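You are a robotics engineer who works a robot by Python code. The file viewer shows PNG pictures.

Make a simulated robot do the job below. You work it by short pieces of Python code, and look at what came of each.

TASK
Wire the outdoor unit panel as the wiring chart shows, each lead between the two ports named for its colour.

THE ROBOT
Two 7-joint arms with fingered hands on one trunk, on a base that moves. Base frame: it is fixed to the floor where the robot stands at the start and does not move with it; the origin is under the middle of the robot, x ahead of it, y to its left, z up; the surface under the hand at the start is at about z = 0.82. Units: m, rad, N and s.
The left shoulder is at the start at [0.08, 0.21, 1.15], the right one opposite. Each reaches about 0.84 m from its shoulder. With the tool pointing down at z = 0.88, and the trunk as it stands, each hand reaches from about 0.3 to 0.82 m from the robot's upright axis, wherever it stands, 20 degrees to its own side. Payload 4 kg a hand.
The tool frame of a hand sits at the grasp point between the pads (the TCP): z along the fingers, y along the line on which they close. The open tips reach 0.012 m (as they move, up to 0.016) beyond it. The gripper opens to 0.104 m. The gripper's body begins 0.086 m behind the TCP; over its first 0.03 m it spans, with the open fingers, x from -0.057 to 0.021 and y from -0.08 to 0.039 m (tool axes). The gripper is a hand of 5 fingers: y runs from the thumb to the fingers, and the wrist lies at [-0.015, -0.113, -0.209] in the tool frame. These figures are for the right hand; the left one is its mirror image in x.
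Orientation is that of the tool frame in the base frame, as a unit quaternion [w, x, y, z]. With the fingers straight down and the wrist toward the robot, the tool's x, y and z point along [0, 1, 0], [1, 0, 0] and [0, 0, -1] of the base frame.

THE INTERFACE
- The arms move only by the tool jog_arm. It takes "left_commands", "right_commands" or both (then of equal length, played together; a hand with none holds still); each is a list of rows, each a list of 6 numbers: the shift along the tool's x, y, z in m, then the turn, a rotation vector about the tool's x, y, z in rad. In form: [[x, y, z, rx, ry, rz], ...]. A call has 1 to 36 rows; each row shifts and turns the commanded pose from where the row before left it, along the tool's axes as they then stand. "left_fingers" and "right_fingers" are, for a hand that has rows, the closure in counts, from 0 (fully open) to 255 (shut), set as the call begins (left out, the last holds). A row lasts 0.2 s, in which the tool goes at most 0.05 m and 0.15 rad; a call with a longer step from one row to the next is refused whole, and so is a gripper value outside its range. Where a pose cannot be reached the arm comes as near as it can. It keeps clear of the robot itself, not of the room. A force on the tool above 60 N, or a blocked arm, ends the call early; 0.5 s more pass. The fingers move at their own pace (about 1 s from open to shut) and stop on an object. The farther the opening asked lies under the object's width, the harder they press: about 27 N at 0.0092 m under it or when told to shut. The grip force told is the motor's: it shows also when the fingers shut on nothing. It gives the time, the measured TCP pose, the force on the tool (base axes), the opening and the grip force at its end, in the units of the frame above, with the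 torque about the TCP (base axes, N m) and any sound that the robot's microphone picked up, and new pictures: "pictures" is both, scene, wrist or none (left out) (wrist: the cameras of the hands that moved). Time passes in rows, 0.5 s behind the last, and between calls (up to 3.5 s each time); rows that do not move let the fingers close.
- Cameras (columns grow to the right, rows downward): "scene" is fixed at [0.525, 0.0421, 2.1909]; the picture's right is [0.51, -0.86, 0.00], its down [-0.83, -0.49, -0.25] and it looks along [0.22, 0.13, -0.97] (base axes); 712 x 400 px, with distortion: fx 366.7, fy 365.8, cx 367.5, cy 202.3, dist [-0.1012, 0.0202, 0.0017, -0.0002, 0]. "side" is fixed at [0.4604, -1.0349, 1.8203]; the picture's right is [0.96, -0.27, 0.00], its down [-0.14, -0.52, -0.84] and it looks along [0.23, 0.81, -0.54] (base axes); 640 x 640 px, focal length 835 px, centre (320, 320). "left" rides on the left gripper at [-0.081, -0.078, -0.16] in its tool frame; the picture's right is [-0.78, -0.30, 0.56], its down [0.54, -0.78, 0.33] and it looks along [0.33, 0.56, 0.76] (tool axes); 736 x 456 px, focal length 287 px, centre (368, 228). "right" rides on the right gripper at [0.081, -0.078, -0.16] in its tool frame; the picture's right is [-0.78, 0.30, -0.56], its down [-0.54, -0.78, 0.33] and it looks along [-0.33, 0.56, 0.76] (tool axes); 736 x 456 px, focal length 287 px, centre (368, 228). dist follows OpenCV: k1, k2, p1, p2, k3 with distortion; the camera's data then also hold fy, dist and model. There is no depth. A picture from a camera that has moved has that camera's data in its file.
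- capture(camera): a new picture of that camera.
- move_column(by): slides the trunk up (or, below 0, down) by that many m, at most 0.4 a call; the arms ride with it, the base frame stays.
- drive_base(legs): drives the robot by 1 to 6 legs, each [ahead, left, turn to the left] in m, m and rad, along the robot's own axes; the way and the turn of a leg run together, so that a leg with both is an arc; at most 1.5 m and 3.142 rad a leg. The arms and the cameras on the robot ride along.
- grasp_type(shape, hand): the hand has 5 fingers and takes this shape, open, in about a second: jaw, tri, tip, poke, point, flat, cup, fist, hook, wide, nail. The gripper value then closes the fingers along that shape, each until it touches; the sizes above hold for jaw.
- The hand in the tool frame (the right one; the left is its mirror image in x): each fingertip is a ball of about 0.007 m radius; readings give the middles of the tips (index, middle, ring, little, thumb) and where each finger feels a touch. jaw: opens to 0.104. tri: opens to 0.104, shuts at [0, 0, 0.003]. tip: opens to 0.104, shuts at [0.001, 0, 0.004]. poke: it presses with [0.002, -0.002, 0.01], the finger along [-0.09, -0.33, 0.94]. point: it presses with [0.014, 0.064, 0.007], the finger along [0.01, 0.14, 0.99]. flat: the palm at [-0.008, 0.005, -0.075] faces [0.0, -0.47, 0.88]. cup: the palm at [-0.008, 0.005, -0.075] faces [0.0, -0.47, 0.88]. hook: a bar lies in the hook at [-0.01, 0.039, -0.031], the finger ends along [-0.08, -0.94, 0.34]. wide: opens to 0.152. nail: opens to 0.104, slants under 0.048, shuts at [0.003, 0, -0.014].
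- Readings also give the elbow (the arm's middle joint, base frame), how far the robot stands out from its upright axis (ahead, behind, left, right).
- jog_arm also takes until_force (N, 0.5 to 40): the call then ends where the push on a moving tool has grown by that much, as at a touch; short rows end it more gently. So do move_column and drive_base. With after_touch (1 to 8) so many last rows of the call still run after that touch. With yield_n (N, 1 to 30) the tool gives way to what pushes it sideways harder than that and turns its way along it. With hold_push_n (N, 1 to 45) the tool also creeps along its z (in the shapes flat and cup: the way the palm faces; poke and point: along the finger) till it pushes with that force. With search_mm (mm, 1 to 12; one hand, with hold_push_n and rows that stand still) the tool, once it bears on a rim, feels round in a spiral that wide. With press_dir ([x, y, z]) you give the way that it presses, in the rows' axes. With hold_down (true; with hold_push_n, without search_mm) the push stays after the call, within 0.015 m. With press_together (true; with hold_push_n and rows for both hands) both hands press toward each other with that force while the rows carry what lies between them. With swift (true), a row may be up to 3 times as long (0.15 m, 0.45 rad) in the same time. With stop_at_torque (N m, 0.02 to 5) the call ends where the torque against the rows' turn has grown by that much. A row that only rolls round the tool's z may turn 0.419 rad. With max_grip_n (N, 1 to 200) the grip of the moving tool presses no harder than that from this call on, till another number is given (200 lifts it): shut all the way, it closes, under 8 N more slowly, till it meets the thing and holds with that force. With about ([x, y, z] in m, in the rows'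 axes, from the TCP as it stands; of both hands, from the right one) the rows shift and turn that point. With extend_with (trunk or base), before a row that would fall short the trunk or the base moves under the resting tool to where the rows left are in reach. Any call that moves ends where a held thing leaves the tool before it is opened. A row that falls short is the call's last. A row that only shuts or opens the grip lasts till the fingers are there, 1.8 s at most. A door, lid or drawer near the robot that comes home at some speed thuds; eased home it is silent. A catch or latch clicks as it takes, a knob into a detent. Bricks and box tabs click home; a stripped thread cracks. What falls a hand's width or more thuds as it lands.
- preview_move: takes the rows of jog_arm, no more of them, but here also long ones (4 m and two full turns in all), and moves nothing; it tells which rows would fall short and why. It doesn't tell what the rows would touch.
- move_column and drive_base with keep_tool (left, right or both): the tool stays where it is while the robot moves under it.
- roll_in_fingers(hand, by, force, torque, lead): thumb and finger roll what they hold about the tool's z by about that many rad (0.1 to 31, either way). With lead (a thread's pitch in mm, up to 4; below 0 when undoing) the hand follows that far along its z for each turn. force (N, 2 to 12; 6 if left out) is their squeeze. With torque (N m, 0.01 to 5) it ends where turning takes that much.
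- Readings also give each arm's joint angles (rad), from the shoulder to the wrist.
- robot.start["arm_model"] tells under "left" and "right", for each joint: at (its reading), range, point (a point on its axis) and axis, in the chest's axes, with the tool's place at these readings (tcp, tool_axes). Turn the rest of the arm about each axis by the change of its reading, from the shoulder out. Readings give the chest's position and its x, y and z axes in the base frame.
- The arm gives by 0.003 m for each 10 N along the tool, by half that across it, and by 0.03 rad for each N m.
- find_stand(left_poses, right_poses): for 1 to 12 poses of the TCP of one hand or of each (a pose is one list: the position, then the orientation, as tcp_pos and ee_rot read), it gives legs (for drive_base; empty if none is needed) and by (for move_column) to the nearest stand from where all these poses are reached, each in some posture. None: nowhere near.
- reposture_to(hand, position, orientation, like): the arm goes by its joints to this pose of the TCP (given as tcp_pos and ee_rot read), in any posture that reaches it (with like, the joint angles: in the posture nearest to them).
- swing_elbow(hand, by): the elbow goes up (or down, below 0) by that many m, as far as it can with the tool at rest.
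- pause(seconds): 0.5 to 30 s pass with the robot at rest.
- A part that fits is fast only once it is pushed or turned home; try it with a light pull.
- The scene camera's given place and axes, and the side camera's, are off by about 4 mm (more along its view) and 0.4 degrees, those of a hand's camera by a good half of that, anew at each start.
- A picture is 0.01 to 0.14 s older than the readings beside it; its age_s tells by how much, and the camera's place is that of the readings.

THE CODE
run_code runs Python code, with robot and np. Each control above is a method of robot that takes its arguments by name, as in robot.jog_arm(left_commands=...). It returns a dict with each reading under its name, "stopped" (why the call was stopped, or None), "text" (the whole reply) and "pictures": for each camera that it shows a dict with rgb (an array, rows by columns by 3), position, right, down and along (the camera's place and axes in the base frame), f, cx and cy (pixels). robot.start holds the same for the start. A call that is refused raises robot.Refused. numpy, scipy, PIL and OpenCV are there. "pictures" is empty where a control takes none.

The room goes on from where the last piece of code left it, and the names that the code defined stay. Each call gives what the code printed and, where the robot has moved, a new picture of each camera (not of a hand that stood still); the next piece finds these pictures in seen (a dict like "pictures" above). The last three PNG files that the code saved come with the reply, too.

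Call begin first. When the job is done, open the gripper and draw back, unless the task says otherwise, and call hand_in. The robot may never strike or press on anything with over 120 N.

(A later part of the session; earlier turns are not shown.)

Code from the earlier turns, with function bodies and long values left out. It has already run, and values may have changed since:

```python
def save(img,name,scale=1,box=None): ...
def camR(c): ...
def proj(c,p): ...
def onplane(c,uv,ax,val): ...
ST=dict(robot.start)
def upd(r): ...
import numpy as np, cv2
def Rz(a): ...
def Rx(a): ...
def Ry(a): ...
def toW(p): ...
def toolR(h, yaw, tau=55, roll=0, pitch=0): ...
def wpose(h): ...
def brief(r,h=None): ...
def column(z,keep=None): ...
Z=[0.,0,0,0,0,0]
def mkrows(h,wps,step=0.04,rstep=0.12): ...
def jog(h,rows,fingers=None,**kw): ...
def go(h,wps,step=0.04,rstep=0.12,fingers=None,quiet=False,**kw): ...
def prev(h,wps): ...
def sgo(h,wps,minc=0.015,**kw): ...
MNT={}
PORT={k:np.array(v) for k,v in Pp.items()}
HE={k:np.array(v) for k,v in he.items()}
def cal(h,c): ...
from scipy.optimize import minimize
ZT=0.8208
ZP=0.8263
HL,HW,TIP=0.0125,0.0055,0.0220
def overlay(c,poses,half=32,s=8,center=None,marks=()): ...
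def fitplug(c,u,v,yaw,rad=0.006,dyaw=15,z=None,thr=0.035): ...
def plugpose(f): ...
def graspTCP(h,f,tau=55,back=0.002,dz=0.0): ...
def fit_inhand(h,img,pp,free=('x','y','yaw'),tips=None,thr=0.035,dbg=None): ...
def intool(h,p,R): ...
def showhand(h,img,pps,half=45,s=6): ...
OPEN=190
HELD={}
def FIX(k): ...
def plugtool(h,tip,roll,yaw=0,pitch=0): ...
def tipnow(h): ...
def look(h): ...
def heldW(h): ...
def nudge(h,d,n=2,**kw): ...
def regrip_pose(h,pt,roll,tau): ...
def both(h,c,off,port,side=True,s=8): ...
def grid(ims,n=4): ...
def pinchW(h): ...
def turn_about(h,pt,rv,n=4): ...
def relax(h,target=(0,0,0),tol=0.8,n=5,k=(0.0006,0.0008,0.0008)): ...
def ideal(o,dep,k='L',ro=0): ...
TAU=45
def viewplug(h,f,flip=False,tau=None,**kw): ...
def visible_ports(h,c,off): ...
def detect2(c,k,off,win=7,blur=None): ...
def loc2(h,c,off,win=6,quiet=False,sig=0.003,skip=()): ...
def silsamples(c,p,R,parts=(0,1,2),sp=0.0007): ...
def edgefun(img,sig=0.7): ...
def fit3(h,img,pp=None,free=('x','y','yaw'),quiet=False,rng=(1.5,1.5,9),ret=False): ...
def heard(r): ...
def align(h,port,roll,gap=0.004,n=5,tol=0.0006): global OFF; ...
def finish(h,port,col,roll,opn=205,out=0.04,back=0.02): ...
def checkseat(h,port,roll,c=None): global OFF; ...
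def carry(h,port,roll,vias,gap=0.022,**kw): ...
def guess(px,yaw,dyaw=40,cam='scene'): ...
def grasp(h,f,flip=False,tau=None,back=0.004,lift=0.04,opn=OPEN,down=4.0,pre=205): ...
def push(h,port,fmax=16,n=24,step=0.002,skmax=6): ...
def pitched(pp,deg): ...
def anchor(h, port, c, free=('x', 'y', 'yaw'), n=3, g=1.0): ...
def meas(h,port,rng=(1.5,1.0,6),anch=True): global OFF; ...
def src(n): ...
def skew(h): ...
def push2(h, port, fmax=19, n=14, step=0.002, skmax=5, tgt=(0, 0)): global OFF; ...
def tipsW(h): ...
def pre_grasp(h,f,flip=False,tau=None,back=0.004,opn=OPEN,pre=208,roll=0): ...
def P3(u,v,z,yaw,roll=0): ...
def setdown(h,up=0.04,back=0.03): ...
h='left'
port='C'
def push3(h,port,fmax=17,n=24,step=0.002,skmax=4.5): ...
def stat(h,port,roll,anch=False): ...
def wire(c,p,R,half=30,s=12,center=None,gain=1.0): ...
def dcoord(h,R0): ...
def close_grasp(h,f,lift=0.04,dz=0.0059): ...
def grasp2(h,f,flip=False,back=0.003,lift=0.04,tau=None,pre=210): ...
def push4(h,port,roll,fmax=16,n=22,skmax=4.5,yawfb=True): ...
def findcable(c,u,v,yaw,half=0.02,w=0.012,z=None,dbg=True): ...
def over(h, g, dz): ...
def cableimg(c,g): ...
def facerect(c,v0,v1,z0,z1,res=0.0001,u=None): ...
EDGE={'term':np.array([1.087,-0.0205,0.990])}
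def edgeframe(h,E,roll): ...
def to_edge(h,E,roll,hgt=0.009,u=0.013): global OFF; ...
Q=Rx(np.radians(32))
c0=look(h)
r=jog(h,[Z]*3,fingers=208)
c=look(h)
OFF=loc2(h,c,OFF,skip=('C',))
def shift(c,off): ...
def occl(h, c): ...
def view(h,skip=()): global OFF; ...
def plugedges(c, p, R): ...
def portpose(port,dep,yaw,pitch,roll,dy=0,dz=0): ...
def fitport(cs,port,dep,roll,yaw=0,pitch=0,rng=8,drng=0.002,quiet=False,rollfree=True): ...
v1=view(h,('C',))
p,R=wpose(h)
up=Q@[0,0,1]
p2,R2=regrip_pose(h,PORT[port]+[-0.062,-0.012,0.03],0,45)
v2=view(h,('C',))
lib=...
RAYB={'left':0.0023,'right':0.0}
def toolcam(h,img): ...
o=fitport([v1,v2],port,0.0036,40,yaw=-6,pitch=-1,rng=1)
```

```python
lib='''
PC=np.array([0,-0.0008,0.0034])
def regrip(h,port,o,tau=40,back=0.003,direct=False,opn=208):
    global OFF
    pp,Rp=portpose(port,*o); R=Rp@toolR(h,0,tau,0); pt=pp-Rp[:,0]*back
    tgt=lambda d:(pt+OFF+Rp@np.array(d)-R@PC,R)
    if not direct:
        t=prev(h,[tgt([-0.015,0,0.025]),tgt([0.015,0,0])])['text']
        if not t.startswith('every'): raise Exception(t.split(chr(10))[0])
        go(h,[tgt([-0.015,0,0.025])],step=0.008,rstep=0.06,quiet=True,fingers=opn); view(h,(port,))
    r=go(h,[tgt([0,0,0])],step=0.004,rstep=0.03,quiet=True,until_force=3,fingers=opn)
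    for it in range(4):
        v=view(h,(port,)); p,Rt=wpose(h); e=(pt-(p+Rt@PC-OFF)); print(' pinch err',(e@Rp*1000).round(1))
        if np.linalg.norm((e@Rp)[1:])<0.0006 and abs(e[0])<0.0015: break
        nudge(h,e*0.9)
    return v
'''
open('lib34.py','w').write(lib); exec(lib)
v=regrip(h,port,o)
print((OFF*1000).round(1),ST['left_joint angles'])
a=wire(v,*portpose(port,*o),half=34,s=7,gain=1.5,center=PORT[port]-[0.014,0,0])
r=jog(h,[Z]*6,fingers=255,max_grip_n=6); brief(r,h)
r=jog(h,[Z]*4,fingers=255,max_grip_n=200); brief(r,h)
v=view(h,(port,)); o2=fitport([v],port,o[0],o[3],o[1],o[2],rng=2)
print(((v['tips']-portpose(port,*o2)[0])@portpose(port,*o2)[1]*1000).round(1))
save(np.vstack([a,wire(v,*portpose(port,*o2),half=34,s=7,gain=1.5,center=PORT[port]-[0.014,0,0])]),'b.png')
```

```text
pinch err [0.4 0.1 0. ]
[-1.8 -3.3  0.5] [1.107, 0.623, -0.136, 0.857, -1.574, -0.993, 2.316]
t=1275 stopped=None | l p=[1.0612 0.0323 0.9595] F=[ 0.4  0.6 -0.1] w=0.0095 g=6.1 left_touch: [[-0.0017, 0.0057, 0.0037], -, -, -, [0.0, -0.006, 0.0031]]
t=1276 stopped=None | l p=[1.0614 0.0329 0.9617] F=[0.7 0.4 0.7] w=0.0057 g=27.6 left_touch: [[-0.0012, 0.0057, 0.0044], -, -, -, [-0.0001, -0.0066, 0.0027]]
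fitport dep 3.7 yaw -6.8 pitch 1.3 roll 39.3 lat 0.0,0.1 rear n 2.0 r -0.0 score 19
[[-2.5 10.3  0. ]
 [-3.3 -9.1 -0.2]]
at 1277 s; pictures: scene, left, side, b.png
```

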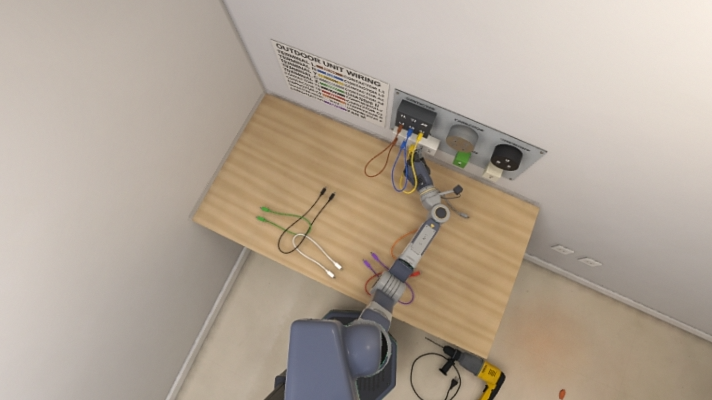

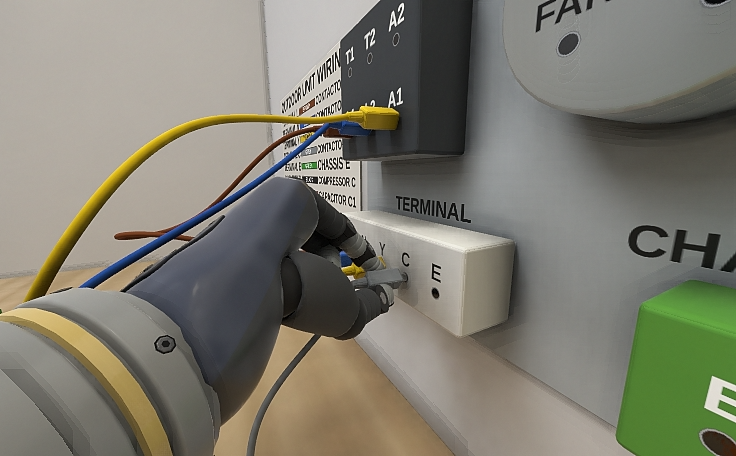

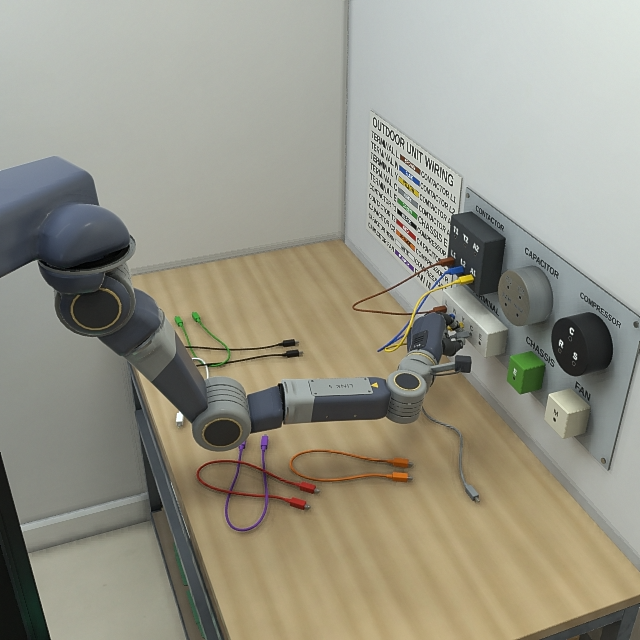

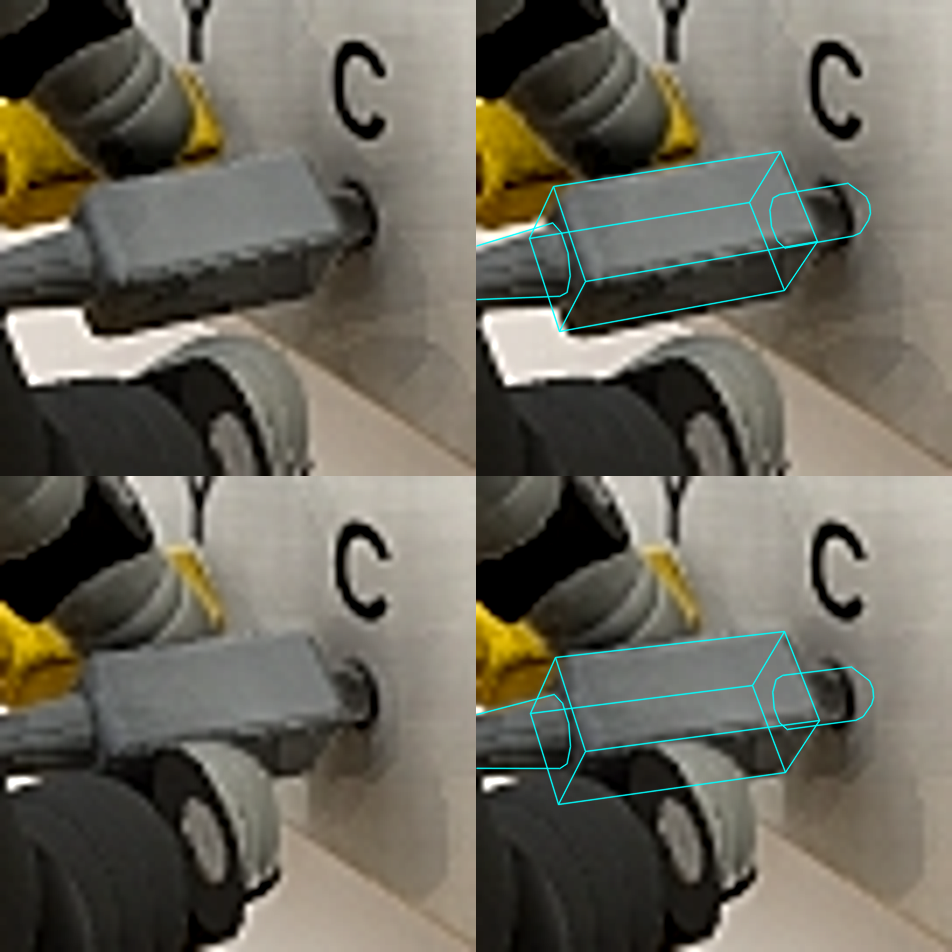

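```python
turn_about(h,PORT[port]+OFF,np.radians([0,-1.3,6.8]),5)
v=view(h,(port,)); o3=fitport([v],port,o2[0],o2[3],0,0,rng=3); print(toW(ST['left_mean force']).round(1),((v['tips'].mean(0)-PORT[port])*1000).round(1))
sn,ims=push2(h,port,fmax=17,tgt=(0.0002,0.0002))
save(grid(ims,5),'b.png')
```

```text
fitport dep 4.0 yaw -0.5 pitch 1.1 roll 38.2 lat -0.0,-0.0 rear n 1.2 r 0.0 score 26
[-0.8 -0.   0.3] [-21.3   0.3   0.4]
 pinch [-21.2   0.4   0.4] F [-0.2  0.6 -0.1] g27 sk0.0 
 pinch [-21.3   0.7  -0.2] F [-2.4  0.6  0. ] g27 sk2.1 
 pinch [-20.8  -0.1   1.1] F [-6.5  0.   0.9] g27 sk0.9 
 pinch [-20.3   0.4   0.6] F [-9.4 -0.   0.8] g27 sk1.6 
 pinch [-19.5   0.3   0.3] F [-11.3   0.6   1.1] g27 sk1.6 
 pinch [-15.8  -0.5   0.1] F [-9.1 -0.   0.7] g27 sk0.8 ['heard: snap']
at 1285 s; pictures: scene, left, side, b.png
```

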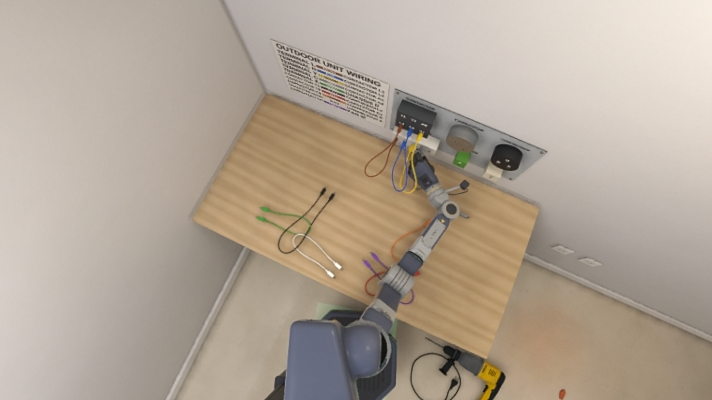

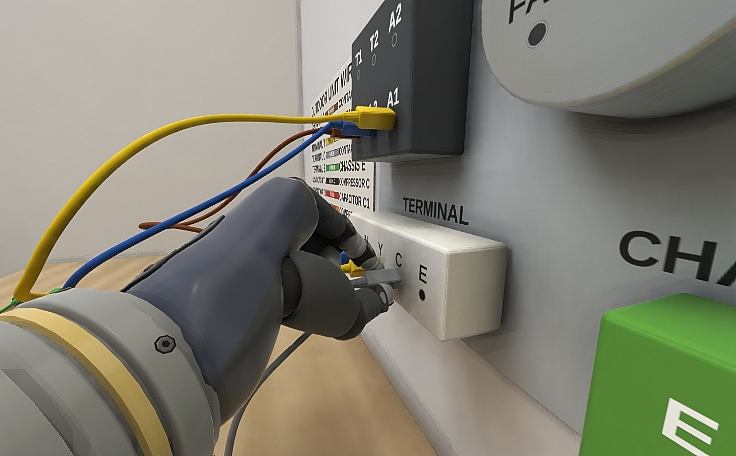

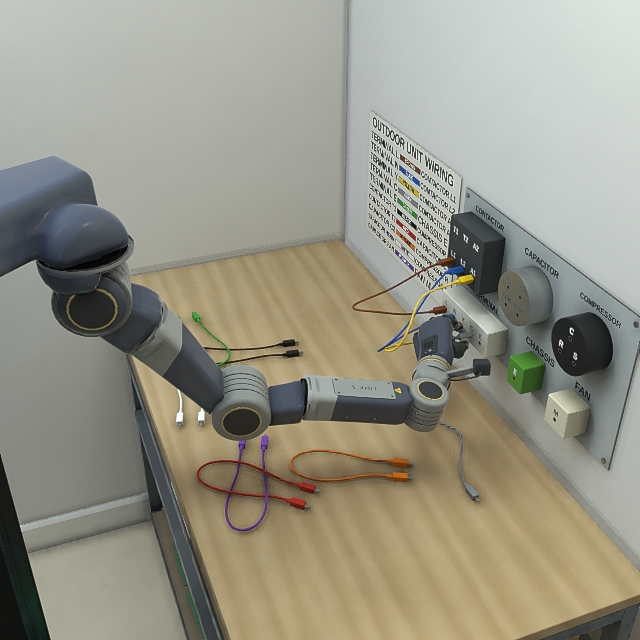

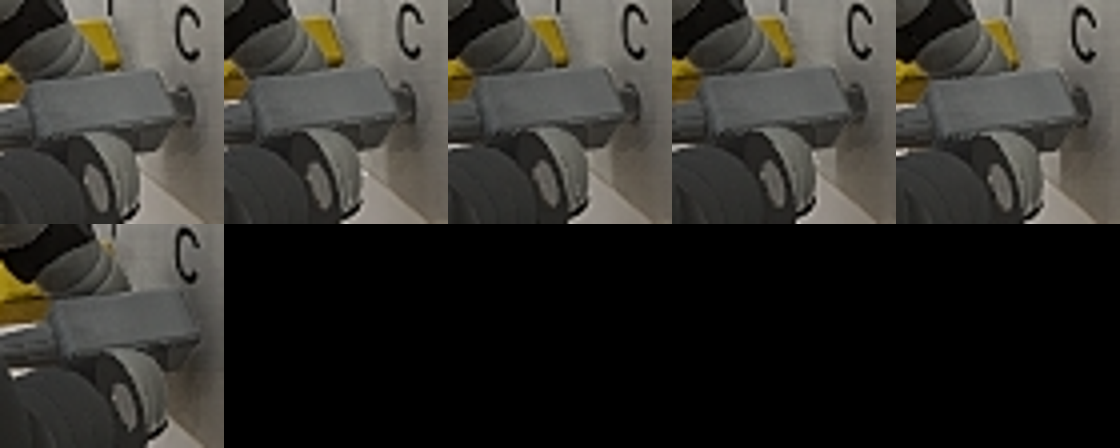

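```python
im=finish(h,port,'grey',40,opn=210,out=0.03,back=0.015)
p,R=wpose(h)
sgo(h,[(p+[-0.005,-0.06,0.0],None),P3(0.99,-0.11,0.98,-20,20)],step=0.012,rstep=0.08,until_force=8)
column(1.28)
v=view(h); fitport([v],'C',0.0085,40,rng=3)
s=FIX('side'); q=onplane(s,(472,492),2,ZP); f=tuple(float(x) for x in fitplug(s,q[0],q[1],-85,dyaw=25)); print(f)
save(np.hstack([im,overlay(v,[portpose('C',0.0085,0,0,40)],28,8)]),'b.png')
```

```text
seat F [-10.8   1.4   1.1] []
 pull F [ 3.4 -0.7 -0.2] moved -1.0
t=1306 stopped=None | l p=[ 0.99   -0.1096  0.9801] F=[-0.5  0.2 -0.1] w=0.0185 g=0.0 
fitport dep 10.1 yaw 0.1 pitch -0.1 roll 38.1 lat 0.0,0.0 rear n -0.1 r 0.0 score 13
(0.9588221155153505, -0.2160519833945494, -89.67815082321584)
at 1307 s; pictures: scene, right, left, side, b.png
```

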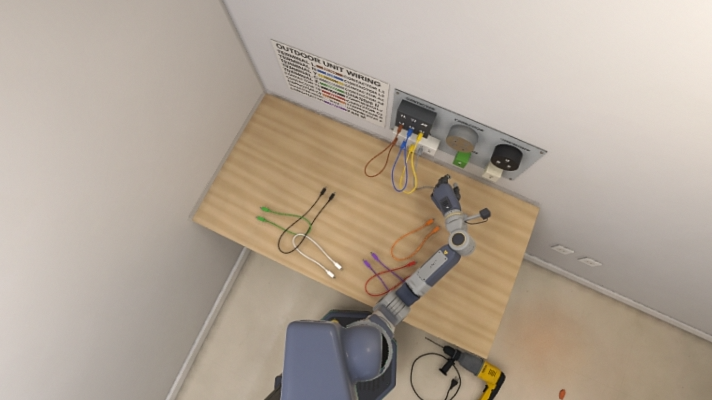

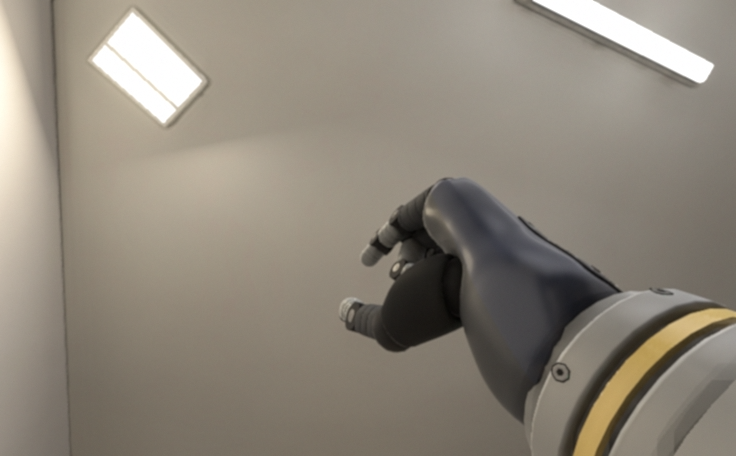

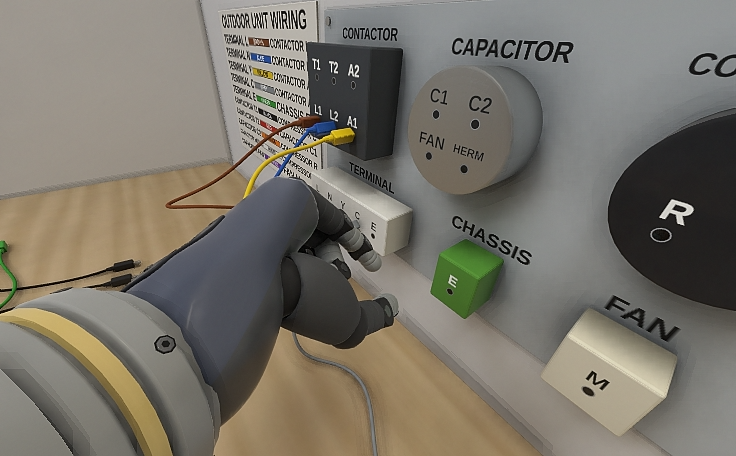

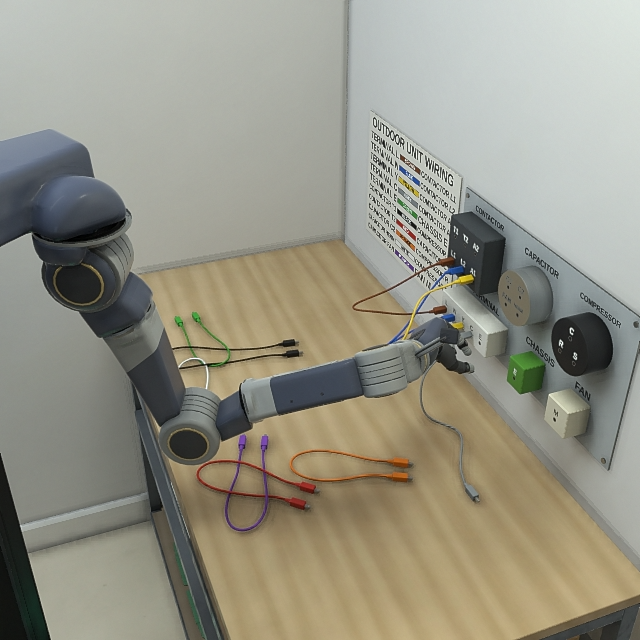

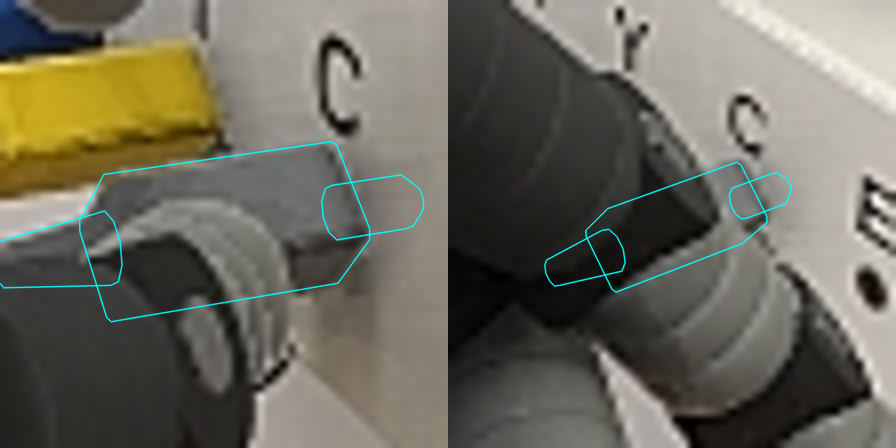

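```python
h='left'
sgo(h,[P3(0.96,-0.15,0.97,-55,5)],step=0.025,rstep=0.1,quiet=True,fingers=OPEN)
f,c=viewplug(h,f)
a=overlay(c,[plugpose(f)],40,6)
save(np.hstack([a,grasp2(h,f,back=0.004)]),'b.png')
```

```text
plug (0.9558, -0.2178, -88.5864)
touch dz 0.0069 [ 0.3 -0.6 -6.9] [ 0.2  0.  -0. ] None tips z [14.2 43.5 37.8 35.3 15.1] F [ 0.1 -0.   0. ]
Traceback (most recent call last):
  File "code148", line 5, in <module>
    save(np.hstack([a,grasp2(h,f,back=0.004)]),'b.png')
                      ~~~~~~^^^^^^^^^^^^^^^^
Exception: touched early
at 1315 s; pictures: scene, left, side
```

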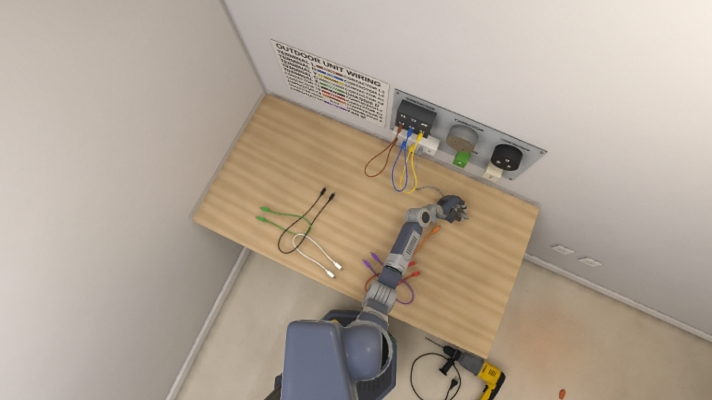

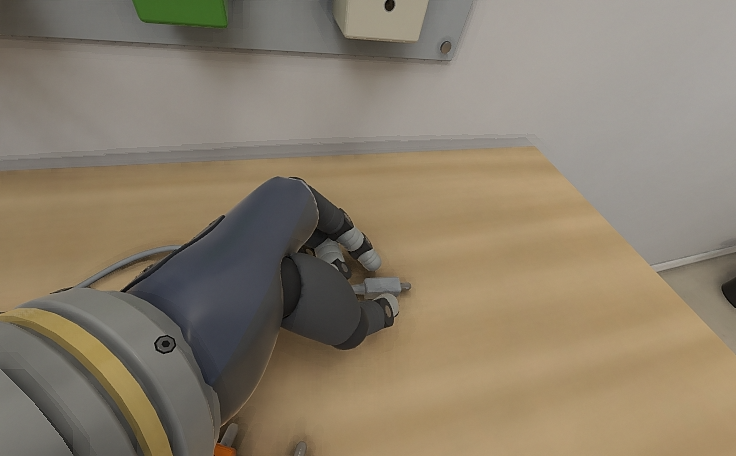

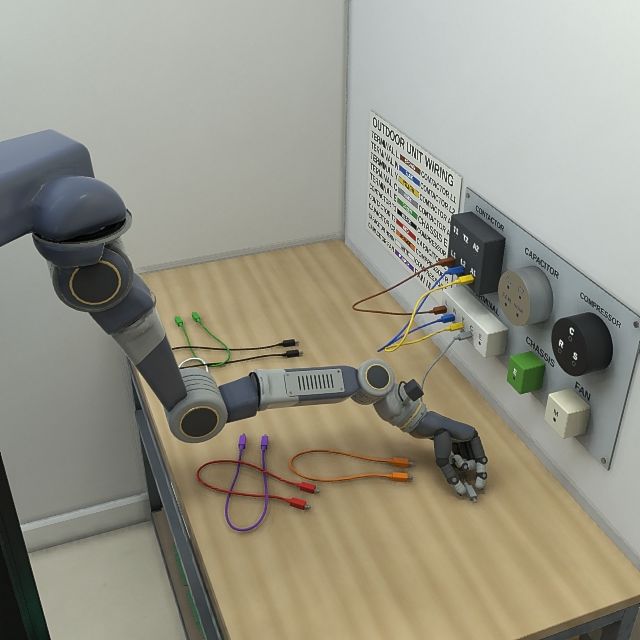

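```python
lib='''
def pre_grasp(h,f,flip=False,tau=None,back=0.004,opn=OPEN,pre=208,roll=0,skip=False):
    tau=tau or TAU
    g=(f[0],f[1],f[2]+(180 if flip else 0)); p,R=graspTCP(h,g,tau,back)
    p=p+R@[0,0.0008,0]
    if not skip:
        sgo(h,[(p+[0,0,0.03],R)],minc=0.002,quiet=True,fingers=opn)
        go(h,[(p+[0,0,0.008],R)],step=0.008,quiet=True)
    for k in range(4):
        r=jog(h,mkrows(h,[(p+[0,0,-0.004],R)],0.001),until_force=2.5,fingers=pre)
        F=toW(upd(robot.pause(seconds=0.5))[h+'_mean force']); dz=wpose(h)[0][2]-p[2]
        if F[2]>0.8 or (ST.get(h+'_touch') and dz<0.004) or not r['stopped']: break
    print('touch dz %.4f'%dz,[i for i,t in enumerate(ST.get(h+'_touch') or []) if t],'tips z',((tipsW(h)[[0,4],2]-ZT)*1000).round(1),'F',F.round(1))
    if dz>0.0045: raise Exception('touched early')
    if F[2]<0.9: nudge(h,[0,0,-0.0005],2)
def grasp2(h,f,flip=False,back=0.004,lift=0.04,tau=None,pre=210,skip=False):
    pre_grasp(h,f,flip,tau,back,pre=pre,skip=skip)
    return close_grasp(h,f,lift)
def centre(h,E,roll,goal=0.0058,verbose=True):
    # slide the held plug onto the pinch's middle by resting its underside on a block's edge
    global OFF
    Q=Rx(np.radians(roll)); to_edge(h,E,roll); g=6; jog(h,[Z]*3,fingers=255,max_grip_n=g); ims=[]; Pc=None
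    for i in range(22):
        c=look(h); OFF=loc2(h,c,OFF,quiet=True); P,T,ax=edgeframe(h,E,roll); F=toW(ST[h+'_mean force'])@Q
        p,R=wpose(h); hp=(p+R@PC-E-OFF)@Q
        if verbose: print('  P',(P*1000).round(1),'pc %.1f'%(hp[2]*1000),'tips %.1f'%(T[:,2].mean()*1000),'F',F.round(1),'g%.1f'%ST[h+'_gripper_force'])
        if i%2==0: ims.append(overlay(c,[heldW(h)],30,3))
        if Pc is None and F[2]>1.0: Pc=P[2]+0.00015*F[2]
        if Pc is not None and Pc-P[2]>=SLIDE or hp[2]<goal-0.001: break
        if F[2]>7 or np.hypot(F[0],F[1])>3: raise Exception('edge force')
        if F[2]>2.6 and g>2.5: g=2.5; jog(h,[Z]*2,fingers=255,max_grip_n=g); continue
        lat=-0.5*P[1] if Pc is None else 0
        nudge(h,Q@[0,lat,-0.0016 if P[2]>0.0075 else (-0.0011 if F[2]<4.8 else -0.0003)],3)
    sl=Pc-P[2]; print(' contact at %.1f slid %.1f'%(Pc*1000,sl*1000))
    jog(h,[Z]*2,fingers=255,max_grip_n=8); nudge(h,Q@[0,0,0.004],3); jog(h,[Z]*3,fingers=255,max_grip_n=200)
    nudge(h,Q@[0,0,0.007],3); nudge(h,[-0.05,0,0],8)
    pp,Rp=HELD[h]; HELD[h]=(pp+Rp[:,2]*sl,Rp)
    c=look(h); HELD[h]=fit3(h,c['rgb']); HELD[h]=fit3(h,c['rgb'],quiet=True)
    print(' tips in plug frame mm',((np.array(ST[h+'_fingertips'])[[0,4]]-HELD[h][0])@HELD[h][1]*1000).round(1).tolist())
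    return wire(c,*heldW(h),half=32,s=7,gain=1.3)
SLIDE=0.0033
'''
open('lib35.py','w').write(lib); exec(lib)
save(np.hstack([a,grasp2(h,f,skip=True)]),'b.png')
```

```text
touch dz 0.0009 [4] tips z [7.5 8. ] F [ 0.4 -0.1  0.3]
t=1320 stopped=None | l p=[ 0.958  -0.2103  0.833 ] F=[-0.4 -0.3  2.4] w=0.0012 g=27.4 left_touch: [[-0.001, 0.0034, 0.0035], -, -, -, [0.0017, -0.0083, 0.0042]]
inhand fit {'x': -1.7, 'y': -0.2, 'yaw': -14.3}
fit3 {'x': 0.7, 'y': -0.5, 'yaw': 1.9} score 0.81 n=53
fit3 {'x': -0.9, 'y': -0.7, 'yaw': -2.4} score 0.50 n=59
e 0.8 pinch down 3.6 3.3 tips in plug frame mm [[-0.6, 9.8, 5.7], [-4.5, -9.6, -0.5]]
at 1323 s; pictures: scene, left, side, b.png
```

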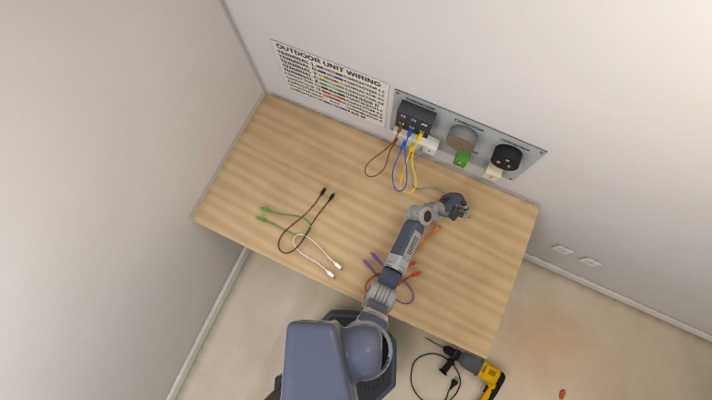

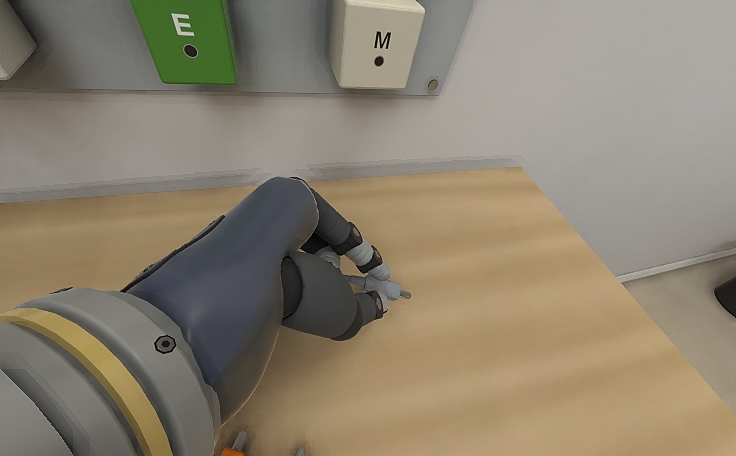

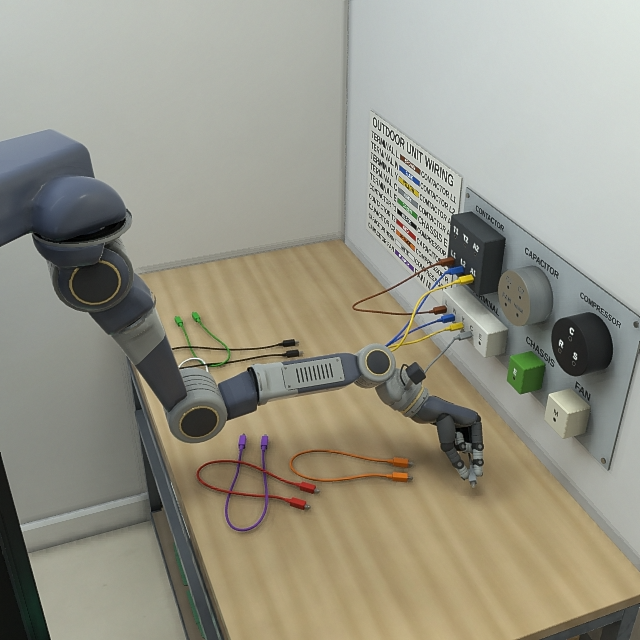

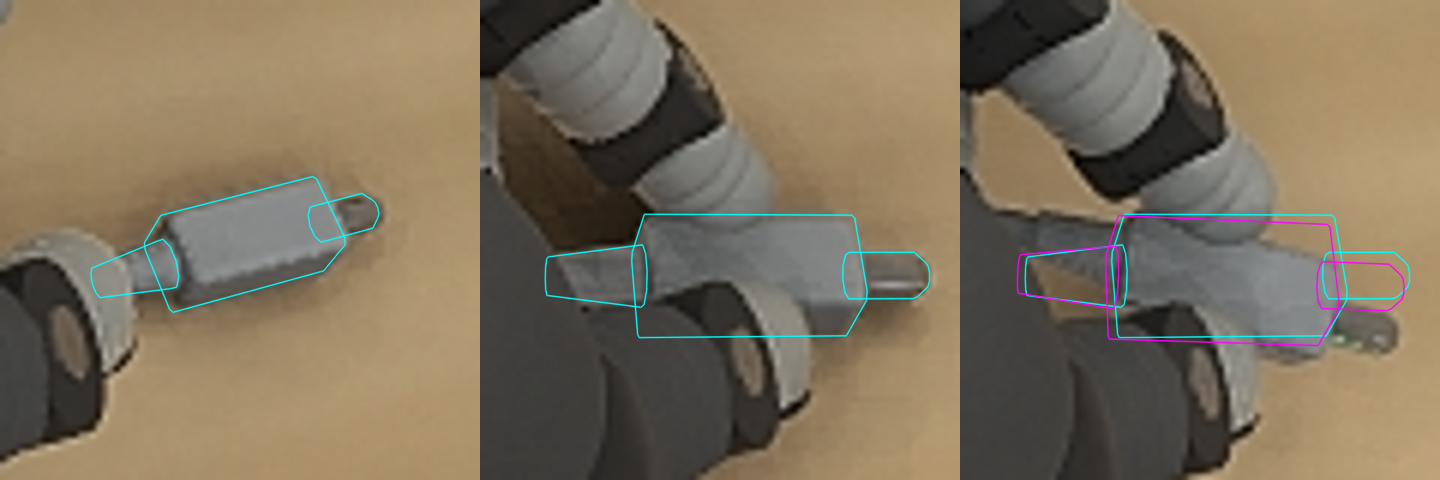

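```python
lib='''
def close_grasp(h,f,lift=0.04,dz=0.0059,carry_grip=20):
    r=jog(h,[Z]*6,fingers=255,max_grip_n=9); F=toW(r[h+'_mean force'])
    c2=look(h); pg,Rg=wpose(h)
    p0,R0=intool(h,*plugpose(f)); tc=toolcam(h,None); ry=p0-tc['position']; e=-np.dot(p0,R0[:,2])-dz
    p0=p0+ry*e/np.dot(ry,R0[:,2])
    pp=fit3(h,c2['rgb'],fit_inhand(h,c2['rgb'],(p0,R0))); d0=dcoord(h,R0)
    r=go(h,[(pg+[0,0,0.006],None)],step=0.003,quiet=True)
    r=go(h,[(pg+[0,0,lift],None)],step=0.006,quiet=True,fingers=255,max_grip_n=carry_grip)
    c3=look(h); pp2=fit3(h,c3['rgb'],pp); HELD[h]=pp2
    T=(np.array(ST[h+'_fingertips'])[[0,4]]-pp2[0])@pp2[1]*1000
    print('e %.1f'%(e*1000),'F',F.round(1),'g %.0f'%ST[h+'_gripper_force'],'tips in plug frame mm',T.round(1).tolist())
    return np.hstack([showhand(h,c2['rgb'],[pp],40,6),showhand(h,c3['rgb'],[pp,pp2],40,6)])
'''
open('lib35.py','a').write(lib); exec(lib)
jog(h,[Z]*3,fingers=255,max_grip_n=8)
setdown(h,up=0.05,back=0.055); jog(h,[Z]*2,fingers=OPEN)
c=look(h); f=tuple(float(x) for x in fitplug(c,0.957,-0.216,-98,rad=0.005,dyaw=20)); print(f)
save(overlay(c,[plugpose(f)],40,6),'b.png')
```

```text
(0.9540289789952117, -0.21734587030537078, -101.87329175365832)
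at 1333 s; pictures: scene, left, side, b.png
```

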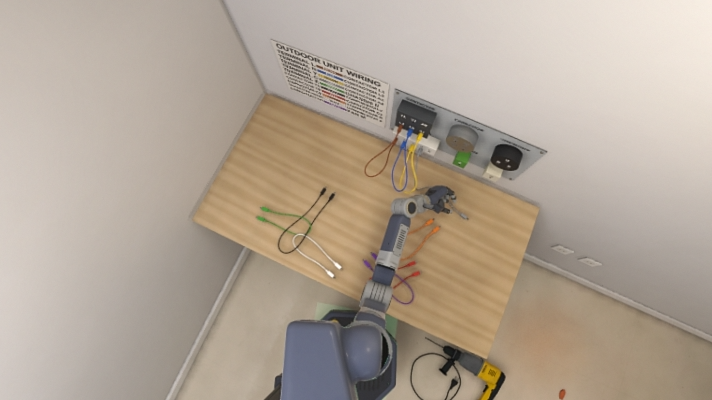

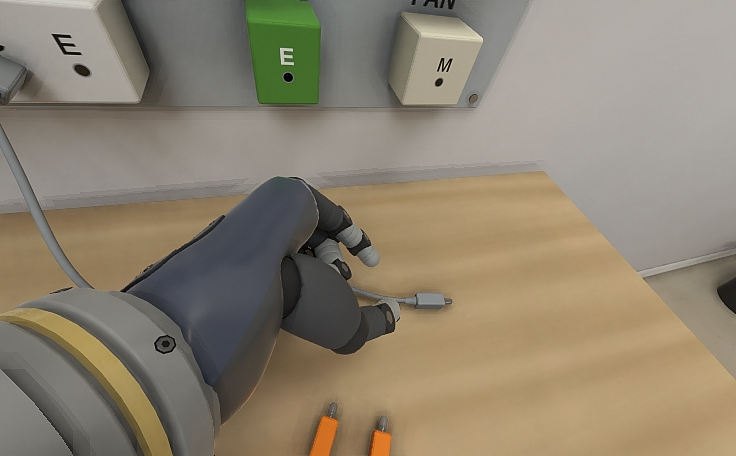

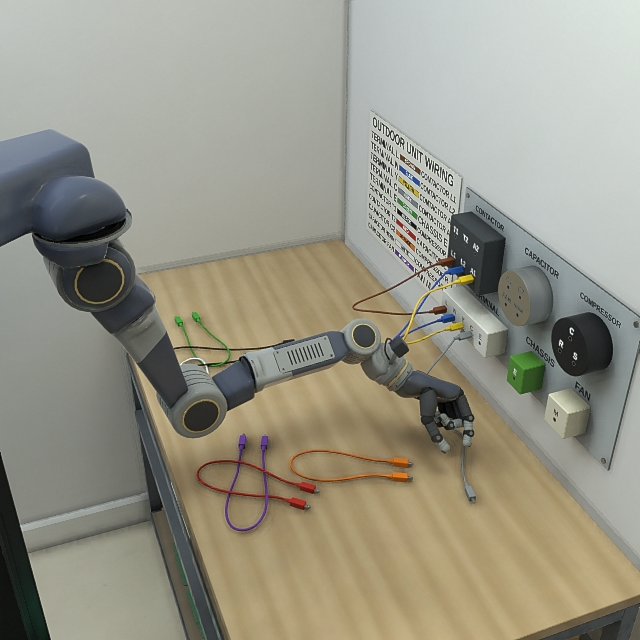

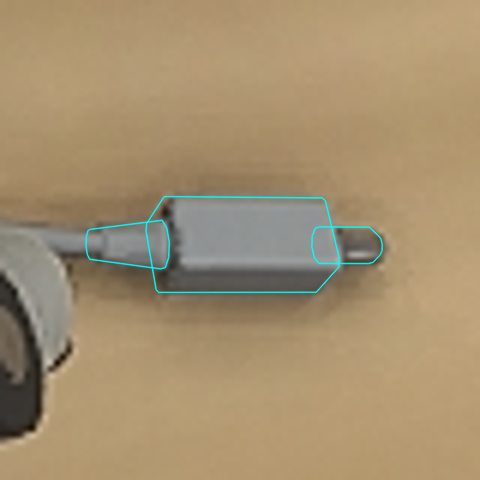

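```python
b=grasp2(h,f)
save(b,'a.png')
sgo(h,[P3(0.96,-0.19,0.93,-85),P3(0.97,-0.13,1.0,-40,20)],step=0.015,rstep=0.08,quiet=True)
column(1.24,keep='left')
sgo(h,[plugtool(h,(1.06,-0.06,1.01),45)],step=0.015,rstep=0.08,quiet=True)
save(centre(h,EDGE['term'],45),'b.png')
```

```text
touch dz 0.0008 [4] tips z [8.7 8.1] F [ 0.7 -0.3  2. ]
inhand fit {'x': 2.4, 'y': -1.9, 'yaw': -1.7}
fit3 {'x': 0.6, 'y': -0.3, 'yaw': 0.4} score 0.86 n=57
fit3 {'x': -0.5, 'y': 0.4, 'yaw': -3.9} score 0.89 n=58
e 0.4 F [-0.1  0.1  1.2] g 9 tips in plug frame mm [[-5.8, 11.5, 4.2], [-5.4, -10.7, 3.9]]
 over edge [13.2 -0.4 11.4] [0.2 0.2]
 over edge [12.8 -0.3  9.3] [0.2 0.2]
  P [12.8 -0.4  9.3] pc 12.8 tips 12.6 F [-0.1 -0.6 -0.2] g3.0
  P [12.2  0.4  7.3] pc 10.8 tips 10.6 F [ 0.9 -0.5  1.9] g3.0
  P [12.5  0.9  6.2] pc 9.6 tips 10.1 F [-0.2 -0.9  2.5] g6.1
  P [12.2  1.3  5.7] pc 9.1 tips 9.9 F [ 0.5 -0.9  3.6] g5.4
  P [12.   1.4  5.7] pc 9.2 tips 9.4 F [ 0.9 -0.4  3.3] g3.0
  P [12.   0.9  5.1] pc 8.5 tips 8.5 F [ 1.  -0.2  3.3] g2.4
  P [11.9  1.7  4.4] pc 7.8 tips 8.4 F [ 0.6 -1.2  4.6] g2.4
  P [11.8  1.4  3. ] pc 6.4 tips 7.0 F [ 0.6 -0.6  4.6] g2.5
 contact at 7.6 slid 4.7
fit3 {'x': -0.3, 'y': -1.3, 'yaw': -1.4} score 1.36 n=58
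 tips in plug frame mm [[-4.3, 12.1, -1.2], [-5.9, -9.6, -0.9]]
at 1380 s; pictures: scene, right, left, side, a.png, b.png
```

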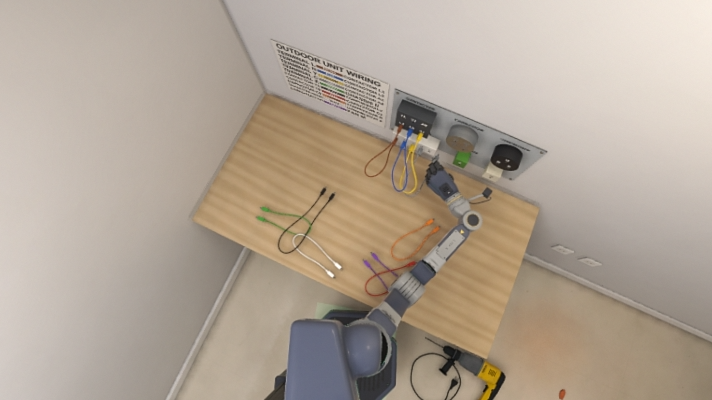

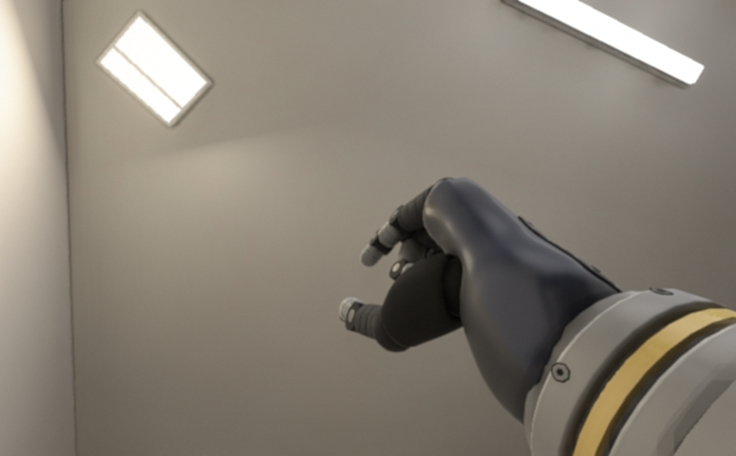

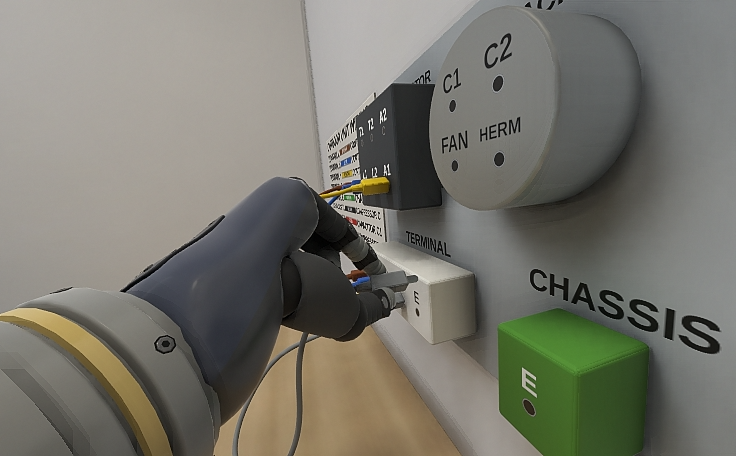

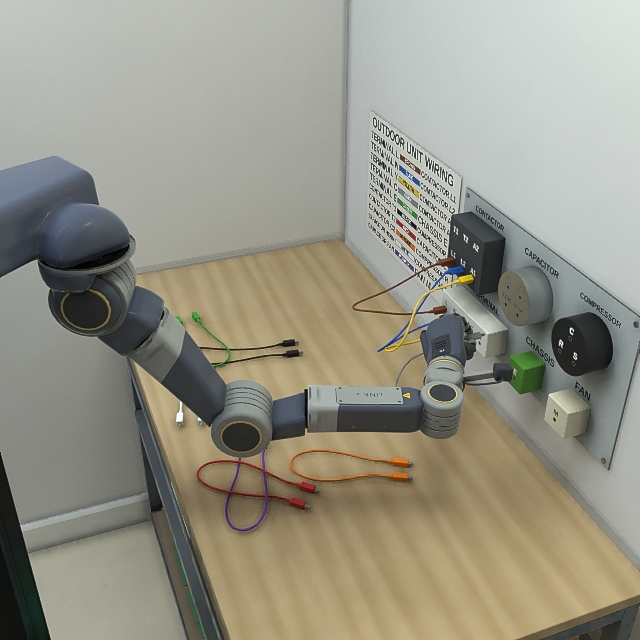

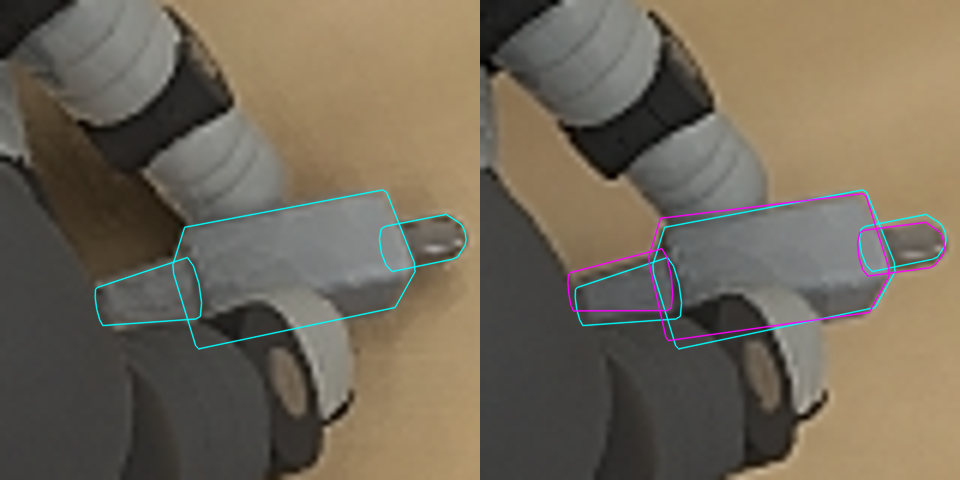

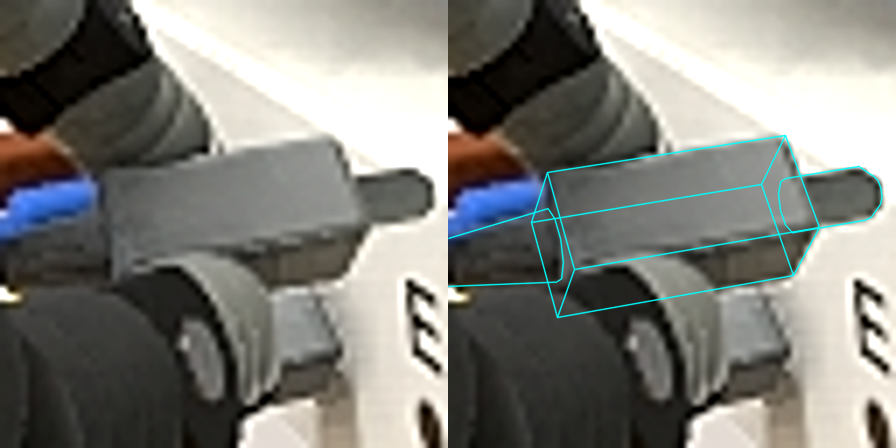

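```python
lib='''
def alongray(h,dz):
    pp,Rp=HELD[h]; ry=pp-toolcam(h,None)['position']; HELD[h]=(pp+ry*dz/np.dot(ry,Rp[:,2]),Rp)
def tipsin(h): return ((np.array(ST[h+'_fingertips'])[[0,4]]-HELD[h][0])@HELD[h][1]*1000).round(1).tolist()
def centre(h,E,roll,Pend=0.002,verbose=True):
    global OFF
    Q=Rx(np.radians(roll)); to_edge(h,E,roll); g=6; jog(h,[Z]*3,fingers=255,max_grip_n=g); log=[]
    for i in range(24):
        c=look(h); OFF=loc2(h,c,OFF,quiet=True); P,T,ax=edgeframe(h,E,roll); F=toW(ST[h+'_mean force'])@Q
        log.append('%.1f/%.1f/%.1fN'%(P[1]*1000,P[2]*1000,F[2]))
        if P[2]<Pend+0.0004: break
        if F[2]>7.5 or np.hypot(F[0],F[1])>3: print(log); raise Exception('edge force')
        if F[2]>2.6 and g>2.5: g=2.5; jog(h,[Z]*2,fingers=255,max_grip_n=g); continue
        nudge(h,Q@[0,-0.4*P[1] if F[2]<1 else 0,-0.0016 if P[2]>0.0075 else (-0.001 if F[2]<4.8 else -0.0003)],3)
    sl=0.0056-P[2]-0.0006; print(' ',' '.join(log),' slid %.1f'%(sl*1000))
    jog(h,[Z]*2,fingers=255,max_grip_n=8); nudge(h,Q@[0,0,0.004],3); jog(h,[Z]*3,fingers=255,max_grip_n=200)
    nudge(h,Q@[0,0,0.008],3); nudge(h,[-0.05,0,0],8)
    pp,Rp=HELD[h]; HELD[h]=(pp+Rp[:,2]*sl,Rp)
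    c=look(h); HELD[h]=fit3(h,c['rgb']); HELD[h]=fit3(h,c['rgb'],quiet=True)
    print(' tips in plug frame mm',tipsin(h))
    return wire(c,*heldW(h),half=32,s=7,gain=1.3)
def push5(h,port,roll,fmax=16,n=22,skmax=4.5):
    # vision while free; in the hole the pinch is kept where a straight plug puts it
    global OFF
    ims=[]; snapped=False; sk0=skew(h); hd=[]; Q=Rx(np.radians(roll)); pp,Rp=HELD[h]
    m=np.mean([ST[h+'_fingertips'][i] for i in(0,4)],0); ref=(m-pp)@Rp; free=True; dep=0; tn=0
    for i in range(n):
        v=view(h,(port,)); hd+=heard(ST); F=toW(ST[h+'_mean force'])@Q; pw=(v['tips'].mean(0)-PORT[port])@Q
        dth=skew(h)-sk0; sk=np.hypot(dth[0],dth[2])*1000
        if free:
            t=(tipnow(h)[0]-PORT[port]-OFF)@Q; dep=t[0]
            if F[0]<-1.0 or dep>0.0003: free=False
        if not free:
            o=fitport([v],port,max(dep,pw[0]-ref[0]+TIP-0.001) if i else dep,roll,rng=4,drng=0.0015,quiet=True); dep=o[0]
            a=np.degrees(portpose(port,*o)[1][:,0]@Q)[1:]
        print(' dep %.1f'%(dep*1000),('tip %s'%(t[1:]*1000).round(1)) if free else 'ax %s'%a.round(1),'pinch-ref',((pw-ref)[1:]*1000).round(1),'F',F.round(1),'g%.0f'%ST[h+'_gripper_force'],'sk%.1f'%sk,hd or '')
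        ims.append(wire(v,*portpose(port,dep,0,0,roll),half=28,s=4,center=PORT[port]-[0.014,0,0])[:,224:])
        if hd: snapped=True; break
        fl=np.hypot(F[1],F[2])
        if F[0]<-fmax or sk>skmax or fl>3+0.15*abs(F[0]) or (F[0]<-4 and dep<-0.001) or (F[0]<-12.5 and dep<0.0036): print(' ABORT'); break
        if free: d=np.r_[0.0015,np.clip(-0.6*t[1:],-0.001,0.001)]
        else:
            d=np.r_[0.002 if F[0]<-2.5 else 0.0015,np.clip(-0.5*(pw-ref)[1:],-0.0008,0.0008)]
            if F[0]>-6 and abs(F[2])>0.9: ref[2]+=0.0004*np.sign(F[2]); d[2]=0.0005*F[2]
        r=nudge(h,Q@d,2); hd=heard(r)
        if r['stopped']: print(r['stopped']); break
    return snapped,ims
'''
open('lib36.py','w').write(lib); exec(lib)
alongray(h,-0.0026); print(tipsin(h))
port='A2'; roll=30
sgo(h,[plugtool(h,(1.05,-0.04,1.06),38)],step=0.015,quiet=True)
column(1.30,keep='left')
c=carry(h,port,roll,[((1.055,-0.01,1.12),32,0)])
c=align(h,port,roll)
save(both(h,c,OFF,port),'b.png')
```

```text
[[-5.2, 10.9, 1.4], [-6.8, -10.8, 1.7]]
t=1385 stopped=None | l p=[1.0335 0.048  1.124 ] F=[-0.4  0.3 -0.4] w=0.0034 g=11.5 left_touch: [[-0.0009, 0.0045, 0.0043], -, -, -, [-0.0001, -0.0083, 0.0029]]
 q [0.934, 0.761, 0.159, 1.154, -1.333, -1.206, 1.813] elbow [ 0.6  -0.1   1.07]
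fit3 {'x': 0.7, 'y': 0.2, 'yaw': 1.1} score 0.93 n=60
off [-1.1 -3.1  0.8] rot [-0.01  0.01 -0.02] A2:0.97/0.1 C1:0.89/0.0 T1:0.94/0.0 T2:0.97/0.1
 align [-19.8   0.9  -0. ] ang 2.0
 align [-3.6 -0.7  0.3] ang 1.7
 align [-4.6  1.3 -0.2] ang 2.1
 align [-4.7 -0.2  0.6] ang 1.4
 align [-3.8 -0.9 -0.4] ang 1.7
 NOT CONVERGED
at 1392 s; pictures: scene, right, left, side, b.png
```

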